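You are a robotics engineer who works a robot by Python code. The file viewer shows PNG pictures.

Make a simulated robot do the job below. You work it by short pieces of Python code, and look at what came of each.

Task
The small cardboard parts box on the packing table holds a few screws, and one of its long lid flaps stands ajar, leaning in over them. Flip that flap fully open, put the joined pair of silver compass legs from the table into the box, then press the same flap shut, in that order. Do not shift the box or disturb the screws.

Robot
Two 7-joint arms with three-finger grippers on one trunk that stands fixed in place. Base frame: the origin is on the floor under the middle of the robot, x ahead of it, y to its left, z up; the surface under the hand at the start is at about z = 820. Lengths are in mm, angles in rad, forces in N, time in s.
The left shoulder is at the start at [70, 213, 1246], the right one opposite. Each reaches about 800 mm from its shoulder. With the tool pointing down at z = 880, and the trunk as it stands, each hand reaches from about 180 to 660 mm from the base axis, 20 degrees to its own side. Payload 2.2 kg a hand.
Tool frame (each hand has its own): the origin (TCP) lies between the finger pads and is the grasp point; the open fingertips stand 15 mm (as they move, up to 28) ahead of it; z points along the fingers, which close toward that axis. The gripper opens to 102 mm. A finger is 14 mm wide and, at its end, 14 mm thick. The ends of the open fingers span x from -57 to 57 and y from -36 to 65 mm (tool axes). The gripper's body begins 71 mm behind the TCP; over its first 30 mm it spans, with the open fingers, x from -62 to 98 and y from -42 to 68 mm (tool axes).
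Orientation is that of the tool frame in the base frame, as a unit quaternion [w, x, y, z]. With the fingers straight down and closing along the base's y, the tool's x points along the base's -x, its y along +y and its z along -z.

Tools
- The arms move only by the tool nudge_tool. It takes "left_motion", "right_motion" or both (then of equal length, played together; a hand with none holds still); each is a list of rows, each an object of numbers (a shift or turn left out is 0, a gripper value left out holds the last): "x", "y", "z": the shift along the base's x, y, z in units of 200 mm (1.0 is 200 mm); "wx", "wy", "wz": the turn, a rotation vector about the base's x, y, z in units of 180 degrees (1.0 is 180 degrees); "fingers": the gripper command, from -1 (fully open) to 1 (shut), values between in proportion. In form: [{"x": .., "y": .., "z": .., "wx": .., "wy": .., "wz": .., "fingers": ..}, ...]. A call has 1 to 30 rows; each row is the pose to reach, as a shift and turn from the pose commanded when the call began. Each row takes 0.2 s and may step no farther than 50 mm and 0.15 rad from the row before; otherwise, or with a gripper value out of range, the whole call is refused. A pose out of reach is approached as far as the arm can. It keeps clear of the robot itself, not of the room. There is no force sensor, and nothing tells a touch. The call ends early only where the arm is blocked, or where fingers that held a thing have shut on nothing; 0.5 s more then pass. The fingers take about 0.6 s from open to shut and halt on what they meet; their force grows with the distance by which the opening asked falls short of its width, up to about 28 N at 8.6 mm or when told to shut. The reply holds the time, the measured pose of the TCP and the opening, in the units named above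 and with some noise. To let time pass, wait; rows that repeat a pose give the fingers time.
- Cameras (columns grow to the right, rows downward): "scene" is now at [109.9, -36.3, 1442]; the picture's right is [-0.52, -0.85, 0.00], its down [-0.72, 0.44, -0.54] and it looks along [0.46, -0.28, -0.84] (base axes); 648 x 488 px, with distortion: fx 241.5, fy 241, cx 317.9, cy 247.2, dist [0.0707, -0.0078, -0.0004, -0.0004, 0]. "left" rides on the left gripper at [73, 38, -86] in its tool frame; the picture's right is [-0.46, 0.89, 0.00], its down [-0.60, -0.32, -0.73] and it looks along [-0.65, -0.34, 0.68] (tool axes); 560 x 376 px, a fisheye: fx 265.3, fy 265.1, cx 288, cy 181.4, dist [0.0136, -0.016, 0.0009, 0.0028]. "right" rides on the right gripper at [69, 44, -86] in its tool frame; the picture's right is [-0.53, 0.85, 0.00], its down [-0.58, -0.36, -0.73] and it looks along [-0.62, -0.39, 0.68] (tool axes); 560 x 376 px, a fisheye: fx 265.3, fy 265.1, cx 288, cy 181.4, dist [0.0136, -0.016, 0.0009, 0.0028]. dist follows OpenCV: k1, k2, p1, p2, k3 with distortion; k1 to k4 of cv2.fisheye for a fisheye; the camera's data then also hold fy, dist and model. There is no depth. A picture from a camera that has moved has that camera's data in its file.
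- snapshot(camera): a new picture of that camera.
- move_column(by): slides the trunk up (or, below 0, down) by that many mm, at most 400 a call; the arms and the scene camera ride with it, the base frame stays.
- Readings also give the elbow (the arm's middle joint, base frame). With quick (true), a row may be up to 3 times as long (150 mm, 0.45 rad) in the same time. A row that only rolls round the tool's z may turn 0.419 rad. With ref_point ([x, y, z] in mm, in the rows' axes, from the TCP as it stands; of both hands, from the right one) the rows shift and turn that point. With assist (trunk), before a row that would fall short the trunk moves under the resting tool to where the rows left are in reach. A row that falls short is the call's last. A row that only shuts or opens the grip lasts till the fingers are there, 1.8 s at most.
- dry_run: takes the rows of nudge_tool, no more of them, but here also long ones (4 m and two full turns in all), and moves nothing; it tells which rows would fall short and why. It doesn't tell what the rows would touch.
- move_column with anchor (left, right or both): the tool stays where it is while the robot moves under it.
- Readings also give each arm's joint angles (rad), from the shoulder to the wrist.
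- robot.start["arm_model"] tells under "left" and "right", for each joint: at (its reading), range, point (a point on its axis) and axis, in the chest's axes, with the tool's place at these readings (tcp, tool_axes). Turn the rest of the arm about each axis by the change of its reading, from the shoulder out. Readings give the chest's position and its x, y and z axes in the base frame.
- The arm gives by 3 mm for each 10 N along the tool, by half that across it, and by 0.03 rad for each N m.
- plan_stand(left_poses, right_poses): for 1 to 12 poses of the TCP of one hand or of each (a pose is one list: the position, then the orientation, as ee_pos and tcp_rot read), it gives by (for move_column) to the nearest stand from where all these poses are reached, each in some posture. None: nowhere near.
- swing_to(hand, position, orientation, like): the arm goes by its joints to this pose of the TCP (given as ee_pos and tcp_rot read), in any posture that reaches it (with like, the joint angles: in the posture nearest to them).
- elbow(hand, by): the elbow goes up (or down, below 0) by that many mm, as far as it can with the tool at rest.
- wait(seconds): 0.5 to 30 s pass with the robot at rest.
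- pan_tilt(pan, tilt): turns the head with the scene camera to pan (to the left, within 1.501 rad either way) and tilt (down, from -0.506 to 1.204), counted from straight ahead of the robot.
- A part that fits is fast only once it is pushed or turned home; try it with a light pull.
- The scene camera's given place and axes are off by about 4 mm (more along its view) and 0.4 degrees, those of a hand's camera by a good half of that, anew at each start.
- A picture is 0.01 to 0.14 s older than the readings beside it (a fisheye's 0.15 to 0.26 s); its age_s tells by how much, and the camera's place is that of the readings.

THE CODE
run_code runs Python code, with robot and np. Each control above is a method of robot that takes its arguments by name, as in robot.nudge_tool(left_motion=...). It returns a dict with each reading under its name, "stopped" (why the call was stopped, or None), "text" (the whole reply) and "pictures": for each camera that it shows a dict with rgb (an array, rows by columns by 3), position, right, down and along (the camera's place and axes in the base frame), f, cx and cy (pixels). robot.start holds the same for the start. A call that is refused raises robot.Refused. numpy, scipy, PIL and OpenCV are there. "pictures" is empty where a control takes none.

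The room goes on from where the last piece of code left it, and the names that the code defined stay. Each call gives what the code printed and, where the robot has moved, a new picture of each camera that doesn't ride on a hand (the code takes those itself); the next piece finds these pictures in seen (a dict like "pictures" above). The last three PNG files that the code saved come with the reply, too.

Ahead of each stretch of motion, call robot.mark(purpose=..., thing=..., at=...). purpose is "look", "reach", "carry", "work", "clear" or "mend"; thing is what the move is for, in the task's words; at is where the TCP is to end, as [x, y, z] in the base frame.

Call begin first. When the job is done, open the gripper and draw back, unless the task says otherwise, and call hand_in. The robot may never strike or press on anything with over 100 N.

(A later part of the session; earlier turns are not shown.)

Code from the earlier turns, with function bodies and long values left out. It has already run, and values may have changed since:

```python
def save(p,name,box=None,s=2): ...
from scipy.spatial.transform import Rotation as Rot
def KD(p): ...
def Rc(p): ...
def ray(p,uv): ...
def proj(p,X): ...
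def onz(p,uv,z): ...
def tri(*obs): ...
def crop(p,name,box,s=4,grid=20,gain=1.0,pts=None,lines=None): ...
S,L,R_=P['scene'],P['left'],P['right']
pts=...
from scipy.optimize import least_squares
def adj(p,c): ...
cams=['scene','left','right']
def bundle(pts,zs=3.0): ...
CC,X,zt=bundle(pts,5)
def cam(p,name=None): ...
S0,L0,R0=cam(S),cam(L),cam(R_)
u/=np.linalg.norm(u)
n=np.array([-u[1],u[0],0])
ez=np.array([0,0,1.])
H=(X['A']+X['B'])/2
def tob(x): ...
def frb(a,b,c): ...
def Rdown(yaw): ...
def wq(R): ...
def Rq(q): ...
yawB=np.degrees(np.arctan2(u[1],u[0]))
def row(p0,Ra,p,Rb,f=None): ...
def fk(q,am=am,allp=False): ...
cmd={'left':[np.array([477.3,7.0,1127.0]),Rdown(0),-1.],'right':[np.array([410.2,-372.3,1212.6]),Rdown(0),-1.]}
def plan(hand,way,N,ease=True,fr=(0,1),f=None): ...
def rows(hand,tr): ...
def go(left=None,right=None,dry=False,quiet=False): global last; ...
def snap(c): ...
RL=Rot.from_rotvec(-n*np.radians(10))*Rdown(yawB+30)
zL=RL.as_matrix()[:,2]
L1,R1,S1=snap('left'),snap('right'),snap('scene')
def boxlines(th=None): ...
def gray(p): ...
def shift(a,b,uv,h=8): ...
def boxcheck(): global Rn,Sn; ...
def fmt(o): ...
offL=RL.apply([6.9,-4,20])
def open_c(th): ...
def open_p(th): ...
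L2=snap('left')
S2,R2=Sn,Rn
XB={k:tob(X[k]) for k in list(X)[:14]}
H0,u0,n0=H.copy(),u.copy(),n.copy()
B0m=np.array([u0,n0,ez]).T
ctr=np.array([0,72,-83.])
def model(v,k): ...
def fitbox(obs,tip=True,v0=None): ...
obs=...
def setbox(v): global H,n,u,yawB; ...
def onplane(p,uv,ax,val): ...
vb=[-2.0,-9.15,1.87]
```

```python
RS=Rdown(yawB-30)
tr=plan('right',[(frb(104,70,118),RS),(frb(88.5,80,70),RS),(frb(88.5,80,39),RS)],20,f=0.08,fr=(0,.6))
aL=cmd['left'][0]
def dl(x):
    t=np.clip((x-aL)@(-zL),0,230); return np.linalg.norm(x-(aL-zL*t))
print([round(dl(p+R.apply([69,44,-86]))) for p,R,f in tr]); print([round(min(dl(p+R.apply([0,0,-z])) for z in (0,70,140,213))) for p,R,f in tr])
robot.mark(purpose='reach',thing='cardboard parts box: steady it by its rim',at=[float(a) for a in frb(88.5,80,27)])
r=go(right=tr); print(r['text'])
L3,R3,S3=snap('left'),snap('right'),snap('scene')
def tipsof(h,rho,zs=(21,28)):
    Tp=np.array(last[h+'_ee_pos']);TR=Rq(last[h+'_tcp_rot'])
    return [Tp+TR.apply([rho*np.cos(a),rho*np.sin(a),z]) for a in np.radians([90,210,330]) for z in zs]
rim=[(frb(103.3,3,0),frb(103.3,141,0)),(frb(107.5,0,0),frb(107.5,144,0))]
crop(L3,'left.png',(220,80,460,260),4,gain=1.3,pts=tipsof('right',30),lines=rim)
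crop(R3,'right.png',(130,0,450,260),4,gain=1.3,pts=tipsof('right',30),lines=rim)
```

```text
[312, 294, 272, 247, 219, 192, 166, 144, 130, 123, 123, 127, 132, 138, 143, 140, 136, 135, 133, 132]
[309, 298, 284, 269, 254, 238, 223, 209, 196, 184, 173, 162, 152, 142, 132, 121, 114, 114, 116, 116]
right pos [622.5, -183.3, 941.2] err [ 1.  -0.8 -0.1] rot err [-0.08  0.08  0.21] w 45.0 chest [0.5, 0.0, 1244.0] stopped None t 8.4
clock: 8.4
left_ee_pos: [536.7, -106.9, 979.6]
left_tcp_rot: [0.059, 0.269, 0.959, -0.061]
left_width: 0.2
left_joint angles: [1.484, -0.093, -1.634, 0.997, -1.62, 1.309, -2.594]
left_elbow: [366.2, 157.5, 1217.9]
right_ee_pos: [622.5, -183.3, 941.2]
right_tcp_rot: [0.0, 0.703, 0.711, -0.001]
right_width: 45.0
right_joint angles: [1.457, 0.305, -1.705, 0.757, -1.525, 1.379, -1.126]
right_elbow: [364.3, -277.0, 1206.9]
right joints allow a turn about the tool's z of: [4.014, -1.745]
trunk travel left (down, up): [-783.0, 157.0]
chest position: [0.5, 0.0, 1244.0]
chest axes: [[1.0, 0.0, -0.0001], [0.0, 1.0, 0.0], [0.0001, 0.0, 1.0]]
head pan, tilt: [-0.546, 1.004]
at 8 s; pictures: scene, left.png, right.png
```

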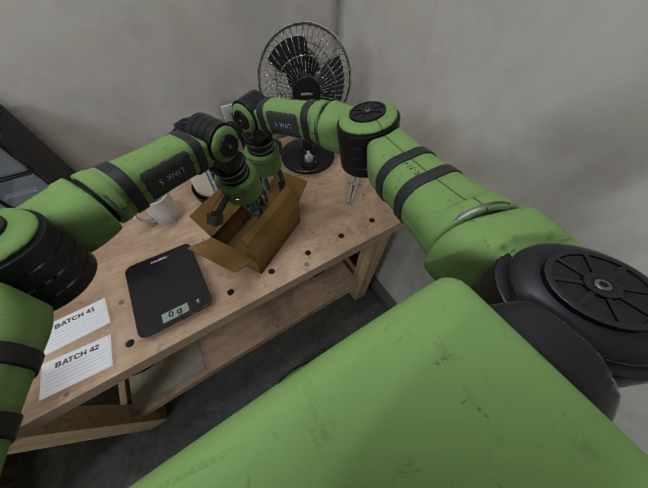

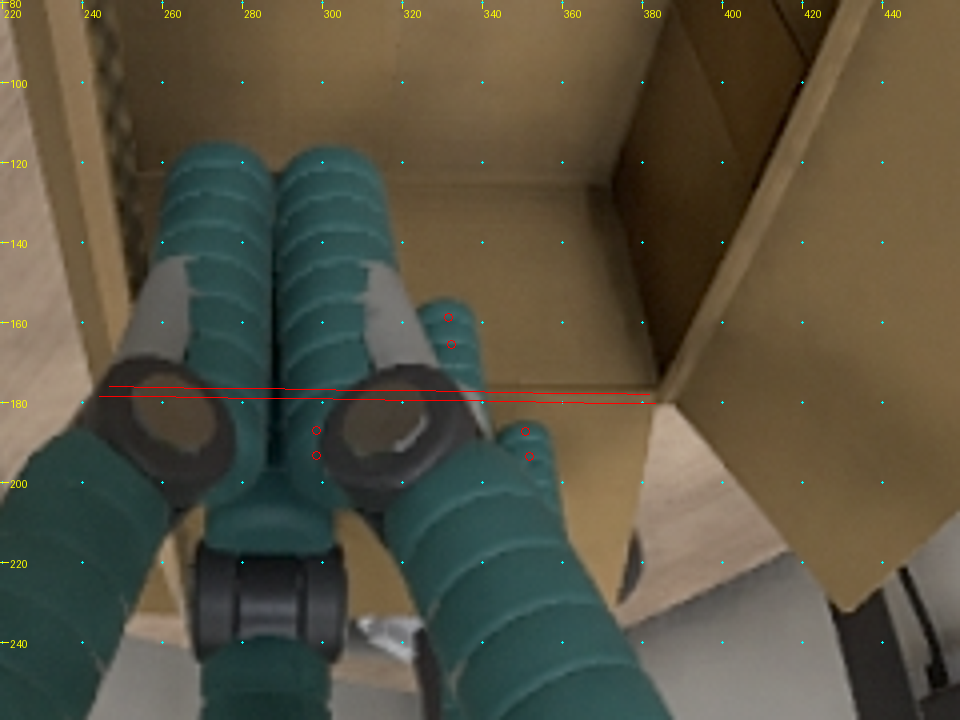

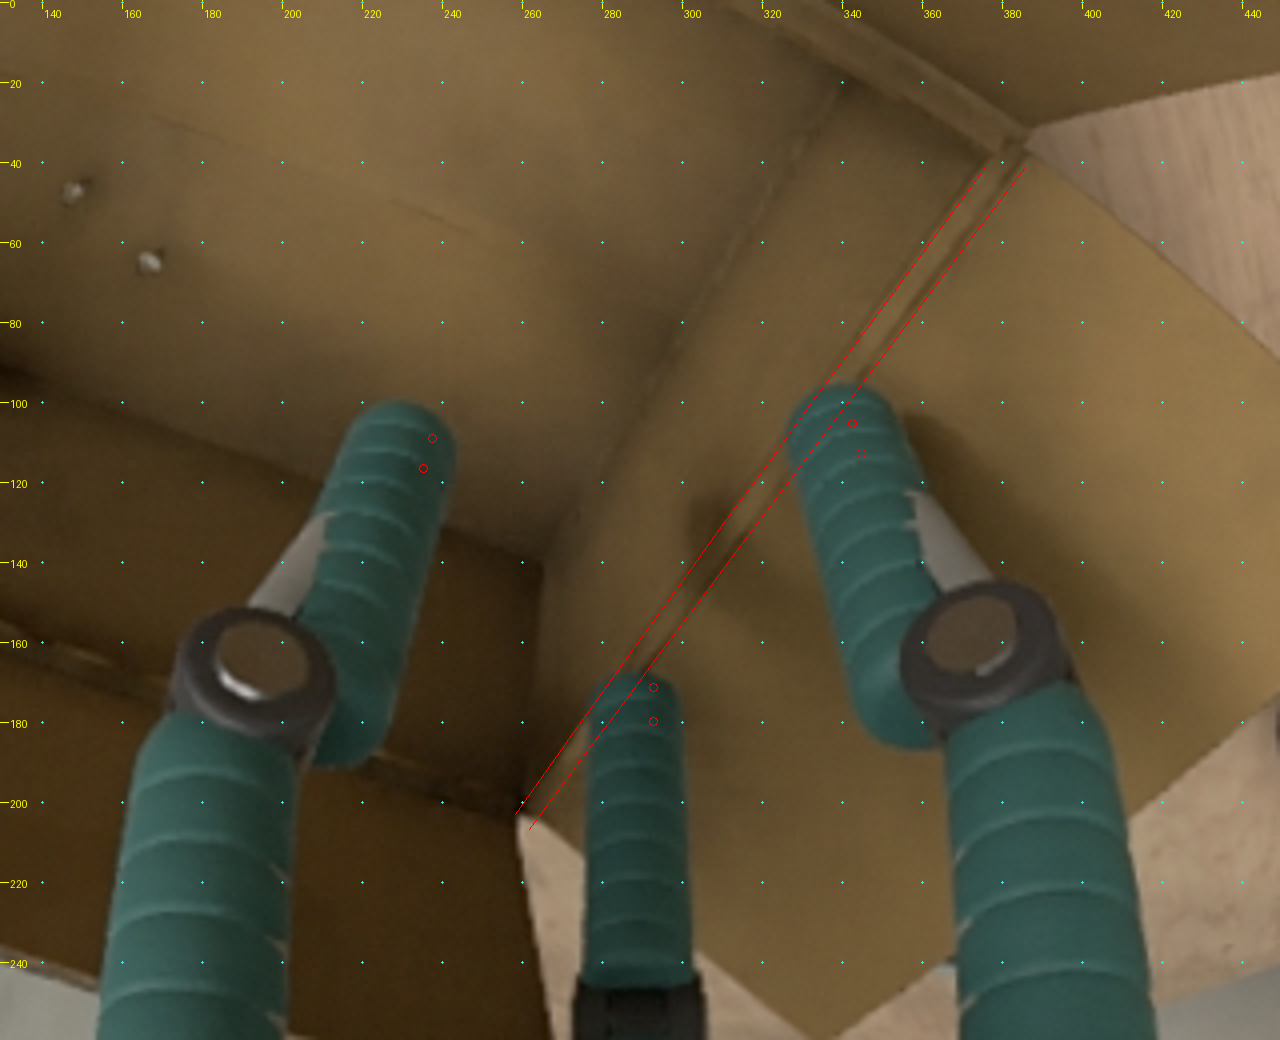

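```python
def blob(p,uv,h=9):
    g=p['rgb'].astype(float).mean(2); x,y=int(round(uv[0])),int(round(uv[1])); a=g[y-h:y+h+1,x-h:x+h+1]
    bg=np.median(np.r_[a[0],a[-1],a[:,0],a[:,-1]]); w=np.clip((bg-a)/(bg-a.min())-0.3,0,0.4); yy,xx=np.mgrid[-h:h+1,-h:h+1]
    return (x+(w*xx).sum()/w.sum(),y+(w*yy).sum()/w.sum())
pts2={k:list(v) for k,v in pts.items()}
for p in (L1,L2):
    for k,h in (('hole2',12),('hole3',9),('hole4',8)):
        uv=blob(p,proj(p,X[k])[0],h); pts2[k].append((p['raw'],uv))
pts2['farR'].append((L1['raw'],(409.3,205.3))); pts2['B'].append((L1['raw'],(234.3,150)))
def toolcam(name):
    d={'left':([73,38,-86],L),'right':([69,44,-86],R_)}[name]; p=dict(d[1]); M=Rdown(0).inv()
    p['position']=np.array(d[0],float)
    for k in ('right','down','along'): p[k]=M.apply(p[k])
    return p
TC={h:toolcam(h) for h in ('left','right')}
for h,ps in (('left',[(L,robot.start),(L3['raw'],last)]),('right',[(R_,robot.start),(R3['raw'],last)])):
    for p,rd in ps: print(h,Rq(rd[h+'_tcp_rot']).inv().apply(p['position']-np.array(rd[h+'_ee_pos'])).round(1))
fing=[('right',57.3,0,[(168.8,108.3),(400.8,98.3),(290.5,223.8)]),('right',29.9,1,[(229.5,114),(340,109),(288.3,179)]),
      ('left',57.3,0,[(175.3,95.8),(404.3,104.8),(284.3,220.3)]),('left',7.8,2,[(274,129),(301.5,130)])]
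def bundle2(pts,zs=4.0):
    keys=list(pts); X0=np.array([tri(*pts[k])[0] for k in keys]); pics={id(p):p for k in keys for p,_ in pts[k]}; ids=list(pics); m=len(ids)
    def res(v,show=False):
        C=dict(zip(cams,v[:18].reshape(3,6))); zt=v[18]; zf=v[19:22]; E=v[22:22+6*m].reshape(m,6); XX=v[22+6*m:].reshape(-1,3); r=[]
        for i,e in zip(ids,E):
            q=adj(pics[i],C[pics[i]['cam']]+e); sel=[(j,uv,0.3 if k.startswith(('hole','knot')) else 0.7) for j,k in enumerate(keys) for p,uv in pts[k] if id(p)==i]
            r+=list(((proj(q,XX[[s[0] for s in sel]])-[s[1] for s in sel])/np.array([s[2] for s in sel])[:,None]).ravel())
            r+=list(e[:3]/0.4)+list(e[3:]/np.radians(0.07))
        r+=[(x[2]-zt)/0.3 for k,x in zip(keys,XX) if k.startswith(('hole','knot'))]
        for c in cams:
            s=1 if c=='scene' else .6
            r+=list(C[c][:3]/(np.array([3,3,4])*s))+list(C[c][3:]/(np.radians(.3)*s))
        for h,rho,j,uvs in fing:
            q=adj(TC[h],C[h]); e=proj(q,[[rho*np.cos(a),rho*np.sin(a),zf[j]] for a in np.radians([330,90,210])[:len(uvs)]])-uvs
            if show: print(h,rho,e.round(1).tolist())
            r+=list(e.ravel()/1.0)
        r+=[(zt-820)/zs,(zf[0]-8.5)/1.0,(zf[1]-21)/1.5]
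        return np.array(r)
    o=least_squares(res,np.r_[np.zeros(18),820,8,21,20,np.zeros(6*m),X0.ravel()],x_scale='jac',loss='soft_l1')
    v=o.x; res(v,True); print('cost',o.cost,'zt',v[18],'zf',v[19:22]); C=dict(zip(cams,v[:18].reshape(3,6)))
    for c in cams: print(c,C[c][:3].round(1),np.degrees(C[c][3:]).round(2))
    return C,dict(zip(keys,v[22+6*m:].reshape(-1,3))),v[18]
CC2,X2,zt2=bundle2(pts2)
for k in X2: print(k,X2[k].round(1),(X2[k]-X[k]).round(1))
CC=CC2
re=lambda p:cam(p['raw'])
S0,L0,R0,L1,L2,R2,S2,L3,R3,S3=[re(p) for p in (S0,L0,R0,L1,L2,R2,S2,L3,R3,S3)]
print('corner',[ (tob(t[0]).round(1),t[1]) for t in [tri((L3,(383.5,179.5)),(R3,(258.7,202.5)),(R2,(458,103.3)))]])
for z in (-2,0,2):
    print(z,'R3 inner',onplane(R3,(350,75.5),2,z),onplane(R3,(282,171.5),2,z),'root',onplane(R3,(356,78),2,z),'L3',onplane(L3,(360,175.6),2,z),onplane(L3,(360,177.6),2,z))
print([tob(t).round(1) for t in tipsof('right',29.9,(28,))])
```

```text
left [ 74.   37.6 -84.7]
left [ 72.9  37.  -84.2]
right [ 70.4  43.7 -86.2]
right [ 70.8  42.9 -86.1]
right 57.3 [[-0.9, -0.3], [0.5, 0.7], [-0.3, -1.5]]
right 29.9 [[0.6, 0.3], [-0.2, 1.2], [0.1, -1.0]]
left 57.3 [[-0.8, 0.5], [-0.1, 0.2], [-0.1, -1.5]]
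left 7.8 [[0.6, 0.0], [0.5, -0.0]]
cost 18.606754547877593 zt 819.3158079231689 zf [ 8.74895346 20.97872499 19.1316647 ]
scene [-0.8  1.5 -4.1] [-0.3  -0.01 -0.02]
left [ 0.5  2.1 -0.1] [-0.05 -0.06 -0.18]
right [0.6 0.3 1.4] [ 0.12 -0.02  0.09]
A [464.2 -47.1 903.9] [ 0.4  0.3 -0.1]
B [ 566.7 -236.5  901.1] [-0.7  0.3  0.6]
C [ 692.  -164.9  902.6] [ 0.7  0.2 -0.3]
D [591.3  20.9 902.4] [ 0.6  0.5 -0.1]
E [494.9 -39.6 964.6] [ 0.7  0.2 -0.2]
F [ 592.6 -218.5  967.4] [ 0.6  0.1 -0.1]
A0 [462.7 -46.9 823.4] [0.1 0.4 0.1]
B0 [ 566.1 -237.3  822.7] [ 0.3  0.2 -0. ]
farL [624.4  38.3 965.1] [ 0.8  0.5 -0.1]
farR [ 724.9 -146.5  966.3] [ 2.7  0.9 -1.5]
rflapN [ 601.8 -290.6  934.1] [ 0.6  0.  -0.1]
rflapF [ 729.8 -225.1  930.8] [ 0.8  0.1 -0.4]
lflapN [437.9   9.1 931.2] [ 0.5  0.4 -0.3]
lflapF [557.8  76.2 938.8] [ 1.1  0.6 -0.8]
hole1 [444.4 -81.5 819.3] [0.1 0.4 0.4]
hole2 [ 444.3 -201.5  819.3] [0.  0.2 0.4]
Cfloor [ 685.8 -162.1  832.1] [ 0.2  0.4 -0.1]
hole3 [ 443.9 -321.7  819.3] [0.2 0.2 0.4]
hole4 [ 443.4 -442.2  819.3] [0.  0.3 0.4]
knot1 [ 411.7 -178.2  819.3] [0.  0.3 0.4]
knot2 [ 478.4 -564.9  819.3] [-0.   0.4  0.4]
knot3 [ 549.4 -487.5  819.3] [-0.1  0.3  0.4]
knot4 [ 578.  -528.8  819.3] [-0.1  0.4  0.4]
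knot5 [ 691.6 -561.6  819.3] [-0.3  0.4  0.4]
c_wheel [ 602.3 -483.3  830.5] [-0.1  0.3  0.4]
c_tip1 [ 633.5 -529.6  834.6] [-0.3  0.5  0.6]
c_tip2 [ 655.  -520.   824.7] [-0.3  0.5  0.6]
c_near1 [ 539.8 -425.5  822.5] [0.1 0.2 0.2]
c_near2 [ 540.6 -415.1  823.6] [0.1 0.2 0.2]
corner [(array([ 77.9, 102.5,  50.5]), [33.5, 25.0, 24.6])]
-2 R3 inner [104.5 117.8  -2. ] [105.4  39.1  -2. ] root [108.1 118.3  -2. ] L3 [102.8 118.1  -2. ] [106.4 119.   -2. ]
0 R3 inner [103.7 118.4   0. ] [104.5  40.9   0. ] root [107.2 118.8   0. ] L3 [ 99.9 117.1   0. ] [103.5 118.    0. ]
2 R3 inner [102.8 118.9   2. ] [103.6  42.7   2. ] root [106.2 119.4   2. ] L3 [ 97.1 116.2   2. ] [100.6 117.    2. ]
[array([104.5, 106.4,  10.9]), array([104.7,  54.6,  11. ]), array([59.8, 80.3, 10.9])]
at 8 s; pictures: none, as the robot has not moved
```

```python
robot.mark(purpose='work',thing='cardboard parts box: hold it steady by its rim',at=[float(a) for a in frb(89.7,80,24)])
r=go(right=plan('right',[(frb(89.7,80,25.5),RS)],4))
L4,R4,S4=snap('left'),snap('right'),snap('scene')
print('left cam shifts',[shift(L3,L4,uv) for uv in [(372,232),(384,180),(430,230)]])
print('scene',[shift(S3,S4,uv,6) for uv in [(305,182),(261,271),(234,271),(211,236)]])
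crop(L4,'left.png',(220,80,460,260),4,gain=1.3,lines=rim)
crop(R4,'right.png',(130,0,450,290),4,gain=1.3)
```

```text
right pos [621.4, -182.5, 930.8] err [-0.7  1.1  3. ] rot err [-0.24 -0.08  0.21] w 45.0 chest [-1.5, -0.0, 1244.1] stopped None t 9.7
left cam shifts [array([ 0.36, -0.32]), array([ 0.34, -0.3 ]), array([-0.02, -0.61])]
scene [array([-0.07, -0.  ]), array([-0.01, -0.09]), array([-0.13, -0.23]), array([ 0.12, -0.11])]
at 10 s; pictures: scene, left.png, right.png
```

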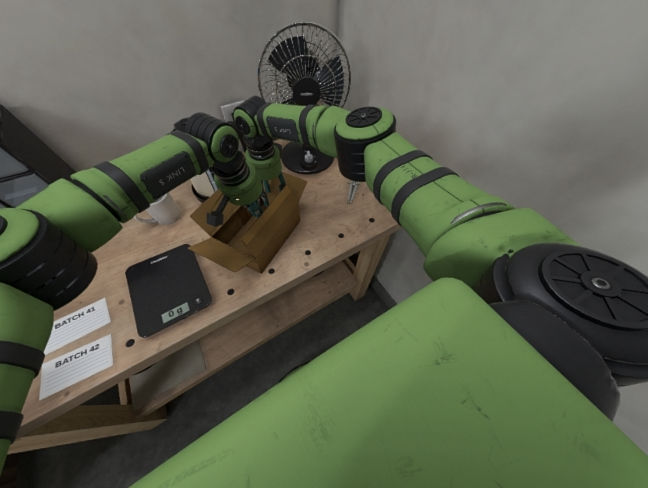

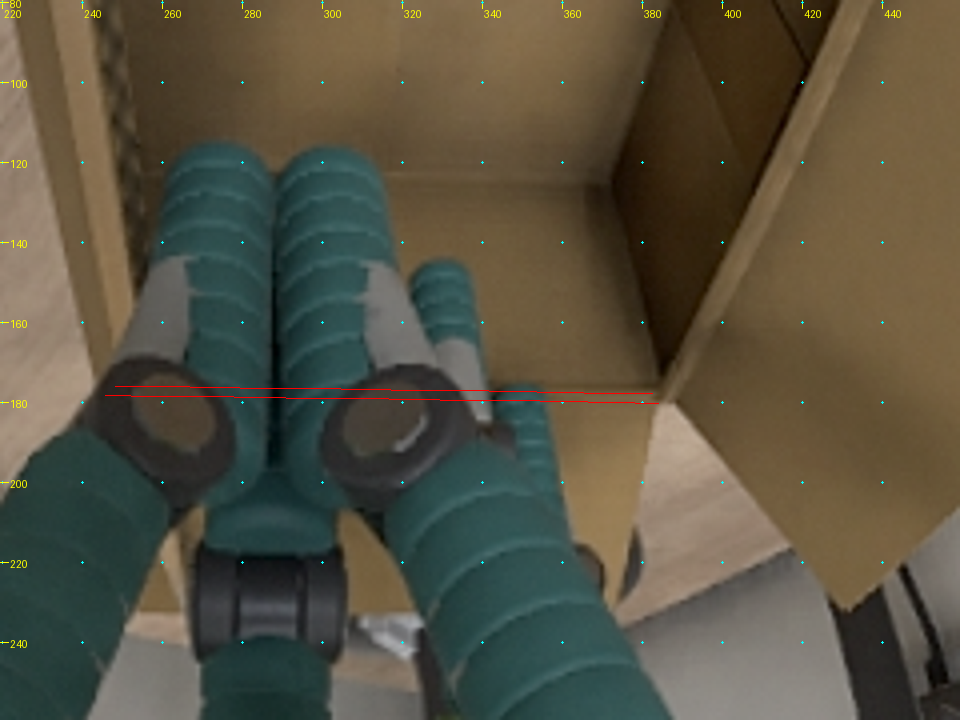

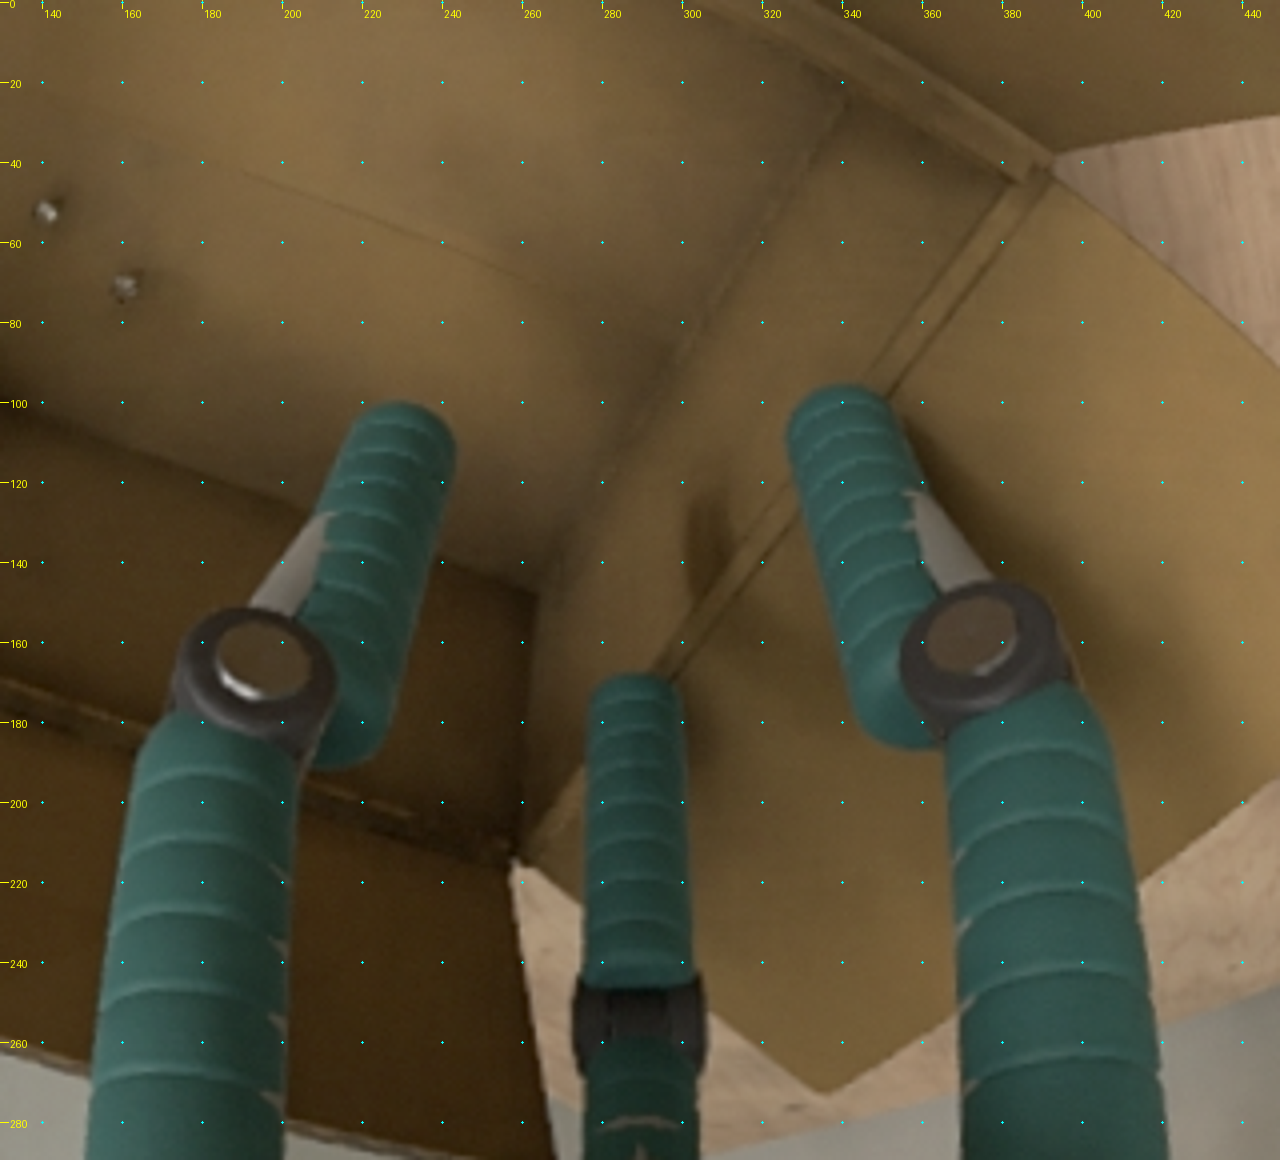

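```python
setbox([-1.2,0.5,0]); RS=Rdown(yawB-30); pS=frb(89.7,80,25.5); print(pS-cmd['right'][0])
robot.mark(purpose='mend',thing='cardboard parts box: ease it back to where it stood',at=[float(a) for a in pS])
r=go(right=plan('right',[(pS,RS)],6))
setbox([0,0,0])
L5,R5,S5=snap('left'),snap('right'),snap('scene')
SP=dict(rN=(304,181),A0=(257,269),lN=(230,268),D=(209,233),lF=(187,244),farL=(189,212),B0=(297,219))
def scheck(Sx,Sr=S0):
    ref=(shift(Sr,Sx,(307,252))+shift(Sr,Sx,(230,292)))/2
    return {k:(shift(Sr,Sx,uv,6)-ref).round(2) for k,uv in SP.items()}
print(fmt(scheck(S5))); print('left',r['left_ee_pos'])
crop(S5,'scene.png',(180,155,320,280),8,grid=10,gain=1.4,pts=[X2[k] for k in list(X)[:14]])
crop(L5,'left.png',(130,0,530,290),3,gain=1.3,lines=boxlines(74))
crop(R5,'right.png',(0,0,560,376),2,gain=1.3,lines=boxlines(74))
```

```text
[6.43823816 2.24356112 0.        ]
right pos [628.2, -180.2, 929.0] err [-0.3  1.1  1.2] rot err [ 0.    0.   -0.11] w 45.0 chest [-1.1, -0.0, 1244.0] stopped None t 11.1
rN(1.01,-0.64) A0(4.54,1.66) lN(6.30,2.16) D(3.16,2.92) lF(-0.60,0.38) farL(2.48,3.73) B0(1.48,0.92)
left [535.6, -107.2, 979.9]
at 11 s; pictures: scene, scene.png, left.png, right.png
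```

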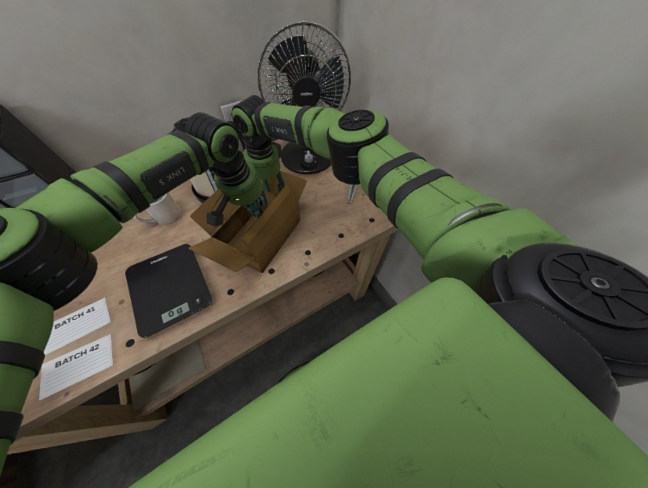

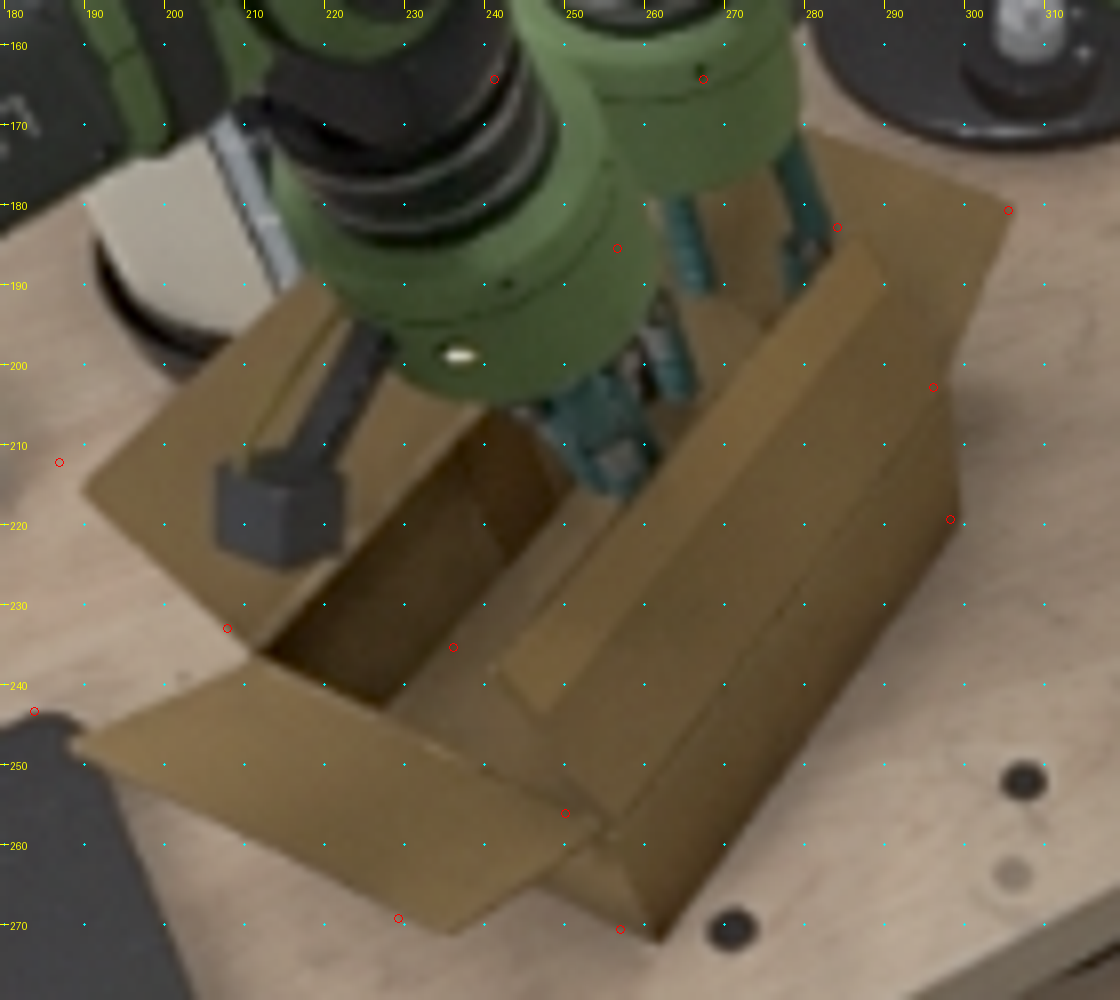

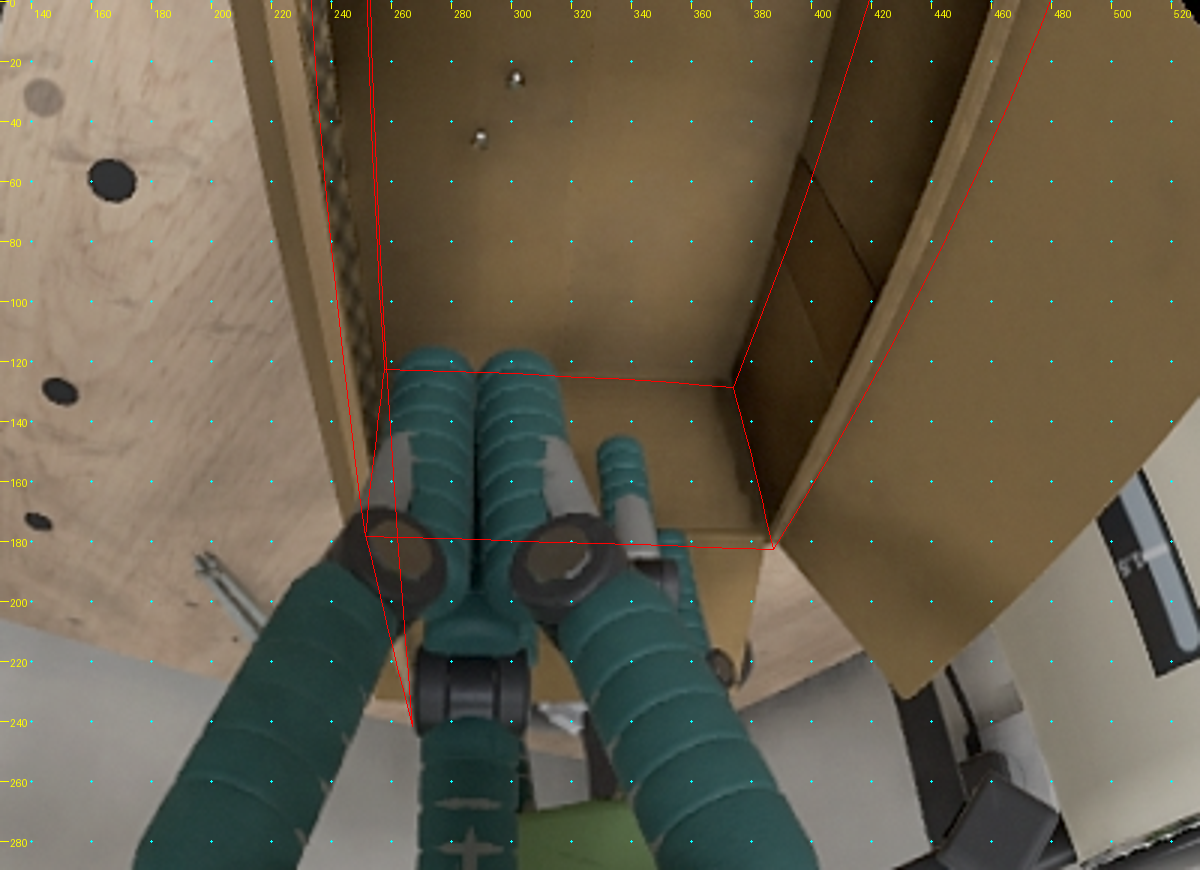

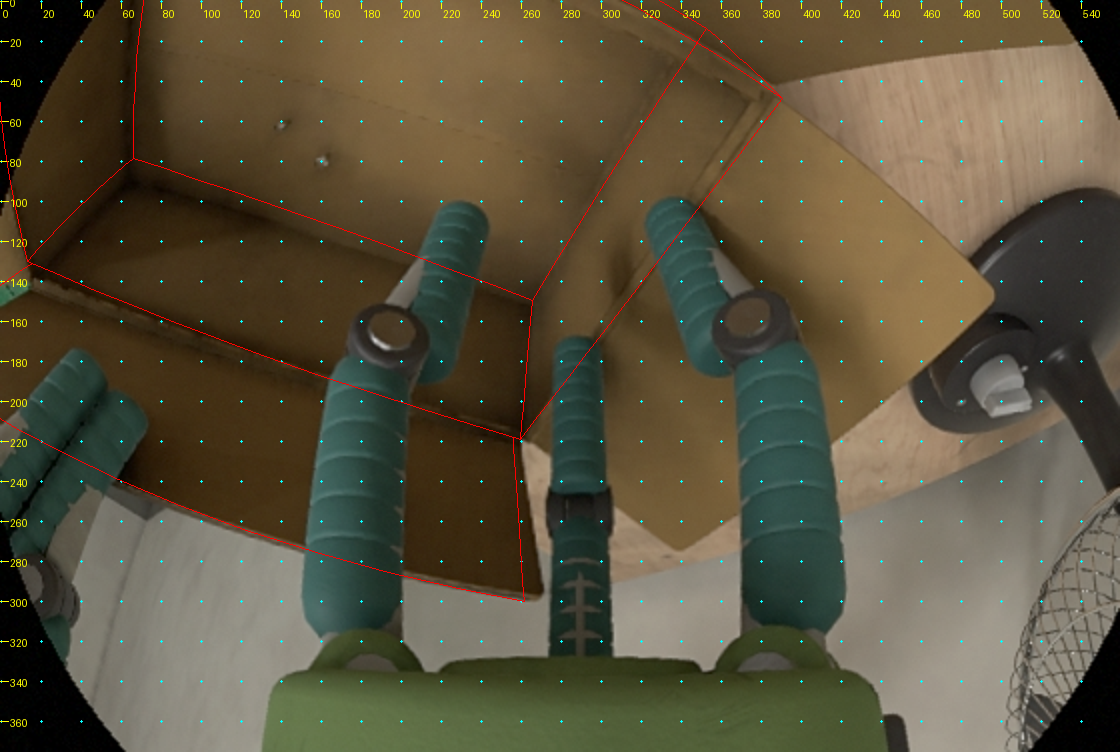

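```python
setbox(vb)
print(last['text'])
print('left cam',[shift(L4,L5,uv) for uv in [(372,232),(384,180),(430,230),(166,60),(148,130)]])
print(fmt({k:(shift(S4,S5,np.add(uv,d),6)-shift(S4,S5,(307,252))).round(2) for (k,uv),d in zip(SP.items(),[(1,0),(4,2),(5,3),(2,3),(3,4),(2,4),(1,1)])}))
for p,nm in ((R4,'a.png'),(R5,'b.png')): crop(p,nm,(240,30,400,230),5,gain=1.3,grid=10)
print(tob(last['right_ee_pos']),tob(cmd['right'][0]))
```

```text
clock: 11.1
left_ee_pos: [535.6, -107.2, 979.9]
left_tcp_rot: [0.06, 0.269, 0.959, -0.061]
left_width: 0.2
left_joint angles: [1.484, -0.093, -1.634, 0.997, -1.62, 1.309, -2.594]
left_elbow: [366.2, 157.5, 1217.9]
right_ee_pos: [628.2, -180.2, 929.0]
right_tcp_rot: [0.0, 0.717, 0.698, 0.0]
right_width: 45.0
right_joint angles: [1.429, 0.251, -1.7, 0.648, -1.522, 1.363, -1.145]
right_elbow: [366.5, -263.4, 1196.1]
right joints allow a turn about the tool's z of: [4.189, -1.745]
trunk travel left (down, up): [-783.0, 157.0]
chest position: [-1.1, -0.0, 1244.0]
chest axes: [[1.0, 0.0, 0.0006], [0.0, 1.0, -0.0002], [-0.0006, 0.0002, 1.0]]
head pan, tilt: [-0.546, 1.004]
left cam [array([1.25, 0.24]), array([0.8 , 0.46]), array([0.4 , 0.64]), array([0.12, 0.03]), array([0.1 , 0.06])]
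rN(-0.41,-0.19) A0(0.54,-0.45) lN(1.04,-0.41) D(0.32,-0.22) lF(0.21,-0.03) farL(0.17,-0.10) B0(-0.01,-0.72)
[89.88841391 86.9521111  26.74578031] [91.02775561 86.6874167  25.5       ]
at 11 s; pictures: a.png, b.png
```

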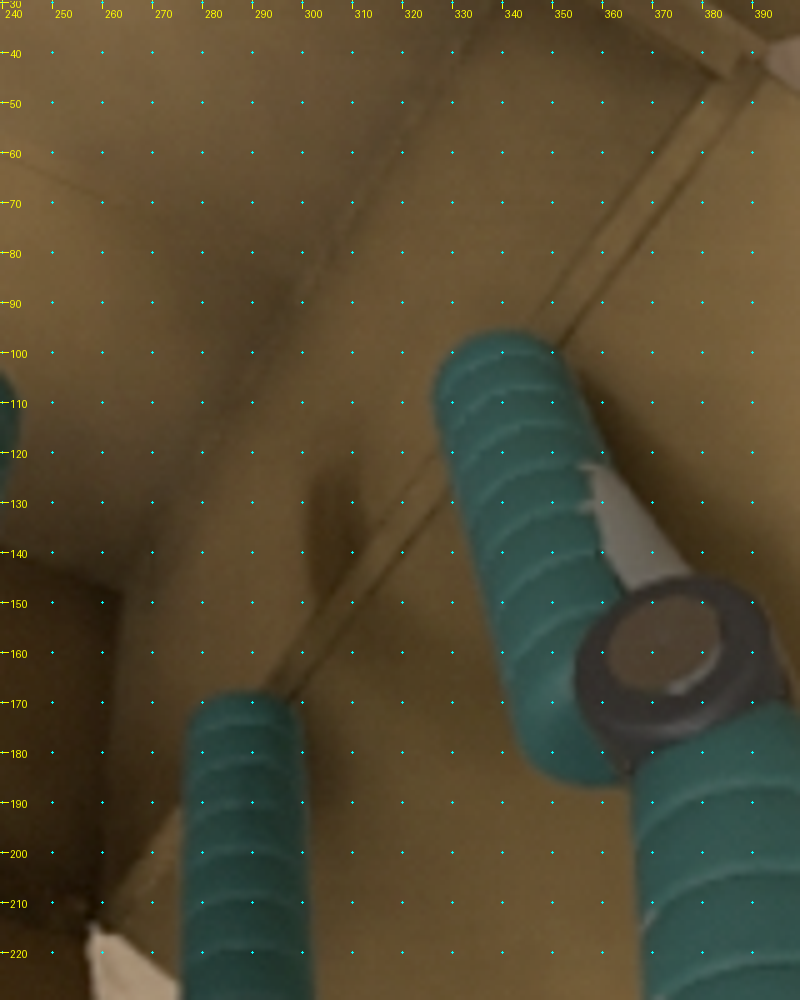

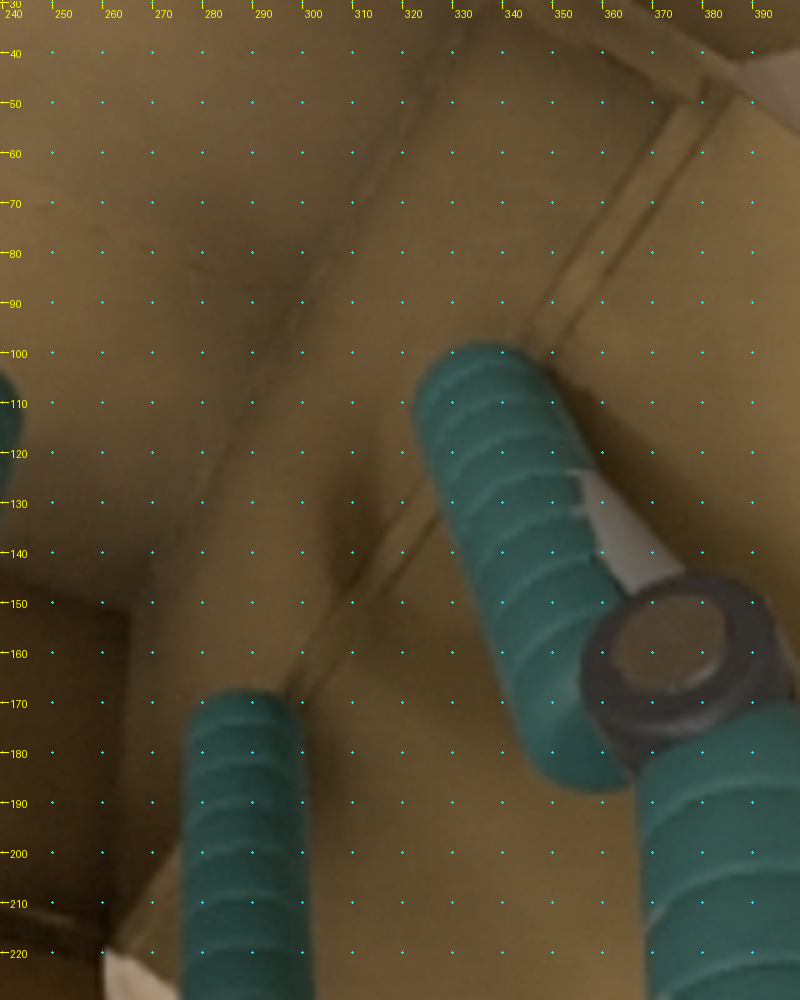

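```python
XB={k:(X2[k]-H0)@B0m for k in list(X)[:14]}
obs=[('A0',S5,(261.6,272.5)),('B0',S5,(299.6,219.7)),('D',S5,(211.3,235.8)),('farL',S5,(189.5,215.7)),('lflapF',S5,(187.5,248)),('lflapN',S5,(235.3,271.7)),('rflapN',S5,(306,180.7)),('E',S5,(241.3,238.3)),('F',S5,(287,183.2)),
('B',R5,(260.5,220)),('rflapN',R5,(339,274.5)),('rflapF',R5,(497,146)),('F',R5,(270,299)),('farR',L5,(431.5,233))]
v5=fitbox(obs,False); vb=list(v5[:3]); setbox(vb); RS=Rdown(yawB-30)
robot.mark(purpose='mend',thing='cardboard parts box: seat the steadying fingers on its rim',at=[float(a) for a in frb(90.7,85,24)])
p_=cmd['right'][0]; print(tob(p_))
r=go(right=[(p_+[0,0,3],cmd['right'][1],.08),(p_+[0,0,6],cmd['right'][1],.08),(frb(90.7,85,32),RS,.08),(frb(90.7,85,29),RS,.08),(frb(90.7,85,26),RS,.08),(frb(90.7,85,23.5),RS,.08)])
L6,R6,S6=snap('left'),snap('right'),snap('scene')
print(tob(r['right_ee_pos']))
print('left cam',[shift(L5,L6,uv) for uv in [(372,232),(384,180),(430,230),(166,60),(148,130)]])
crop(R6,'b.png',(240,30,400,290),4,gain=1.3,grid=10)
```

```text
du,dn,yaw,dflap,tip [ 0.05 -9.3   2.11  3.44] rms 1.17
[('A0', 0.5), ('B0', 0.6), ('D', 0.2), ('farL', 0.3), ('lflapF', 1.2), ('lflapN', 0.3), ('rflapN', 0.8), ('E', 1.1), ('F', 0.3), ('B', 2.8), ('rflapN', 0.9), ('rflapF', 2.0), ('F', 4.0), ('farR', 2.3)]
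[89.04737302 86.52910242 25.5       ]
right pos [628.3, -182.4, 931.7] err [0.2 1.1 5.9] rot err [ 0.   -0.49 -0.2 ] w 45.0 chest [-2.0, 0.2, 1244.1] stopped None t 12.7
[89.85214804 85.76190962 29.44578031]
left cam [array([ 0.4 , -0.25]), array([1.02, 0.63]), array([0.14, 0.08]), array([-0.17,  0.05]), array([-0.09, -0.07])]
at 13 s; pictures: scene, b.png
```

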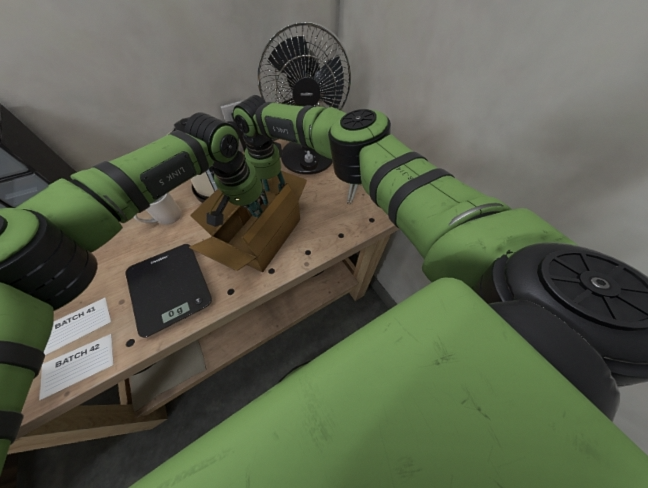

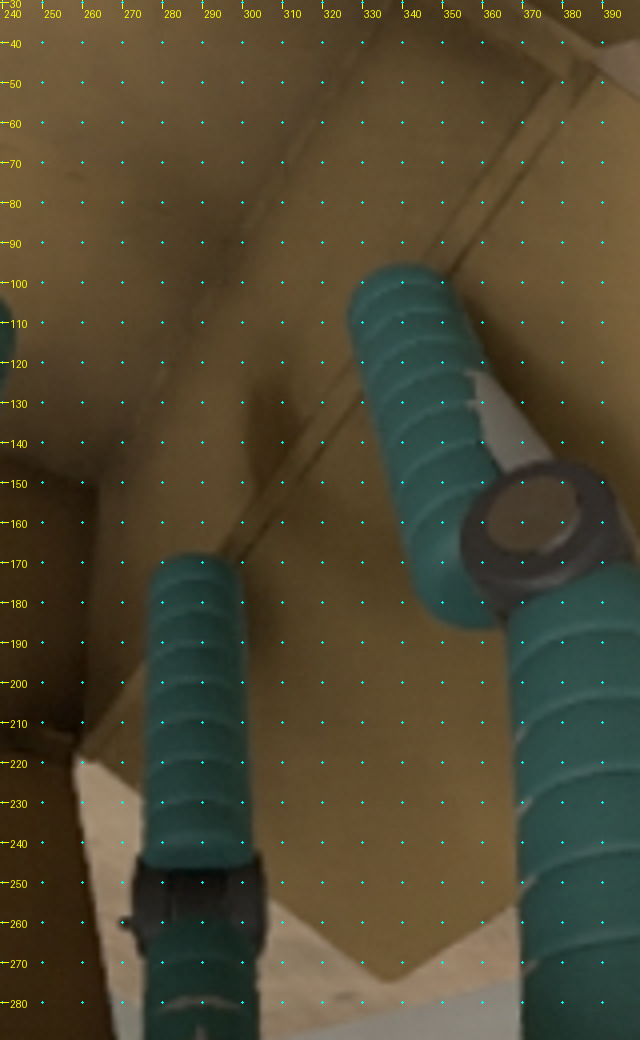

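```python
c=tob(np.array(last['left_ee_pos'])+offL); print(c,tob(cmd['left'][0]+offL)); uL=tob(cmd['left'][0]+offL)[0]
SP=dict(rN=(305,181),A0=(261,271),lN=(235,270),D=(211,236),farL=(191,216),B0=(298,220))
def rcheck(Rx,Rr): return {k:shift(Rr,Rx,uv) for k,uv in dict(C=(384,47),rN=(337,272),rF=(493,146),knob=(500,192),corner=(66,92)).items()}
def flapang(p,uv,uu=105):
    x=onplane(p,uv,0,uu); return x,round(np.degrees(np.arctan2(x[2],x[1])),1)
robot.mark(purpose='work',thing='long lid flap: flip it fully open',at=[float(a) for a in open_p(150)])
r=go(left=plan('left',[(open_p(73),RL)],4))
L7,R7,S7=snap('left'),snap('right'),snap('scene')
print(fmt(scheck(S7,S6))); print(fmt(rcheck(R7,R6)),r['right_ee_pos'])
crop(R6,'a.png',(0,0,560,376),2,gain=1.3,lines=boxlines(68))
crop(R7,'b.png',(0,0,560,376),2,gain=1.3,lines=boxlines(73))
crop(L7,'left.png',(130,0,530,290),3,gain=1.3,lines=boxlines(73))
```

```text
[-23.42234925  37.30071289  57.65927385] [-21.44782473  38.03275915  56.86507573]
left pos [527.0, -112.6, 978.7] err [-2.1  0.1 -0.5] rot err [0.17 0.06 0.09] w 0.2 chest [-1.9, 0.1, 1244.0] stopped None t 14.6
rN(0.43,0.30) A0(0.20,0.05) lN(0.15,0.05) D(0.01,0.21) farL(0.07,0.16) B0(0.07,-0.15)
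C(-0.38,0.04) rN(1.45,-4.48) rF(-2.47,-3.67) knob(-0.33,-0.02) corner(-0.91,1.73) [628.5, -182.6, 931.4]
at 15 s; pictures: scene, a.png, b.png, left.png
```

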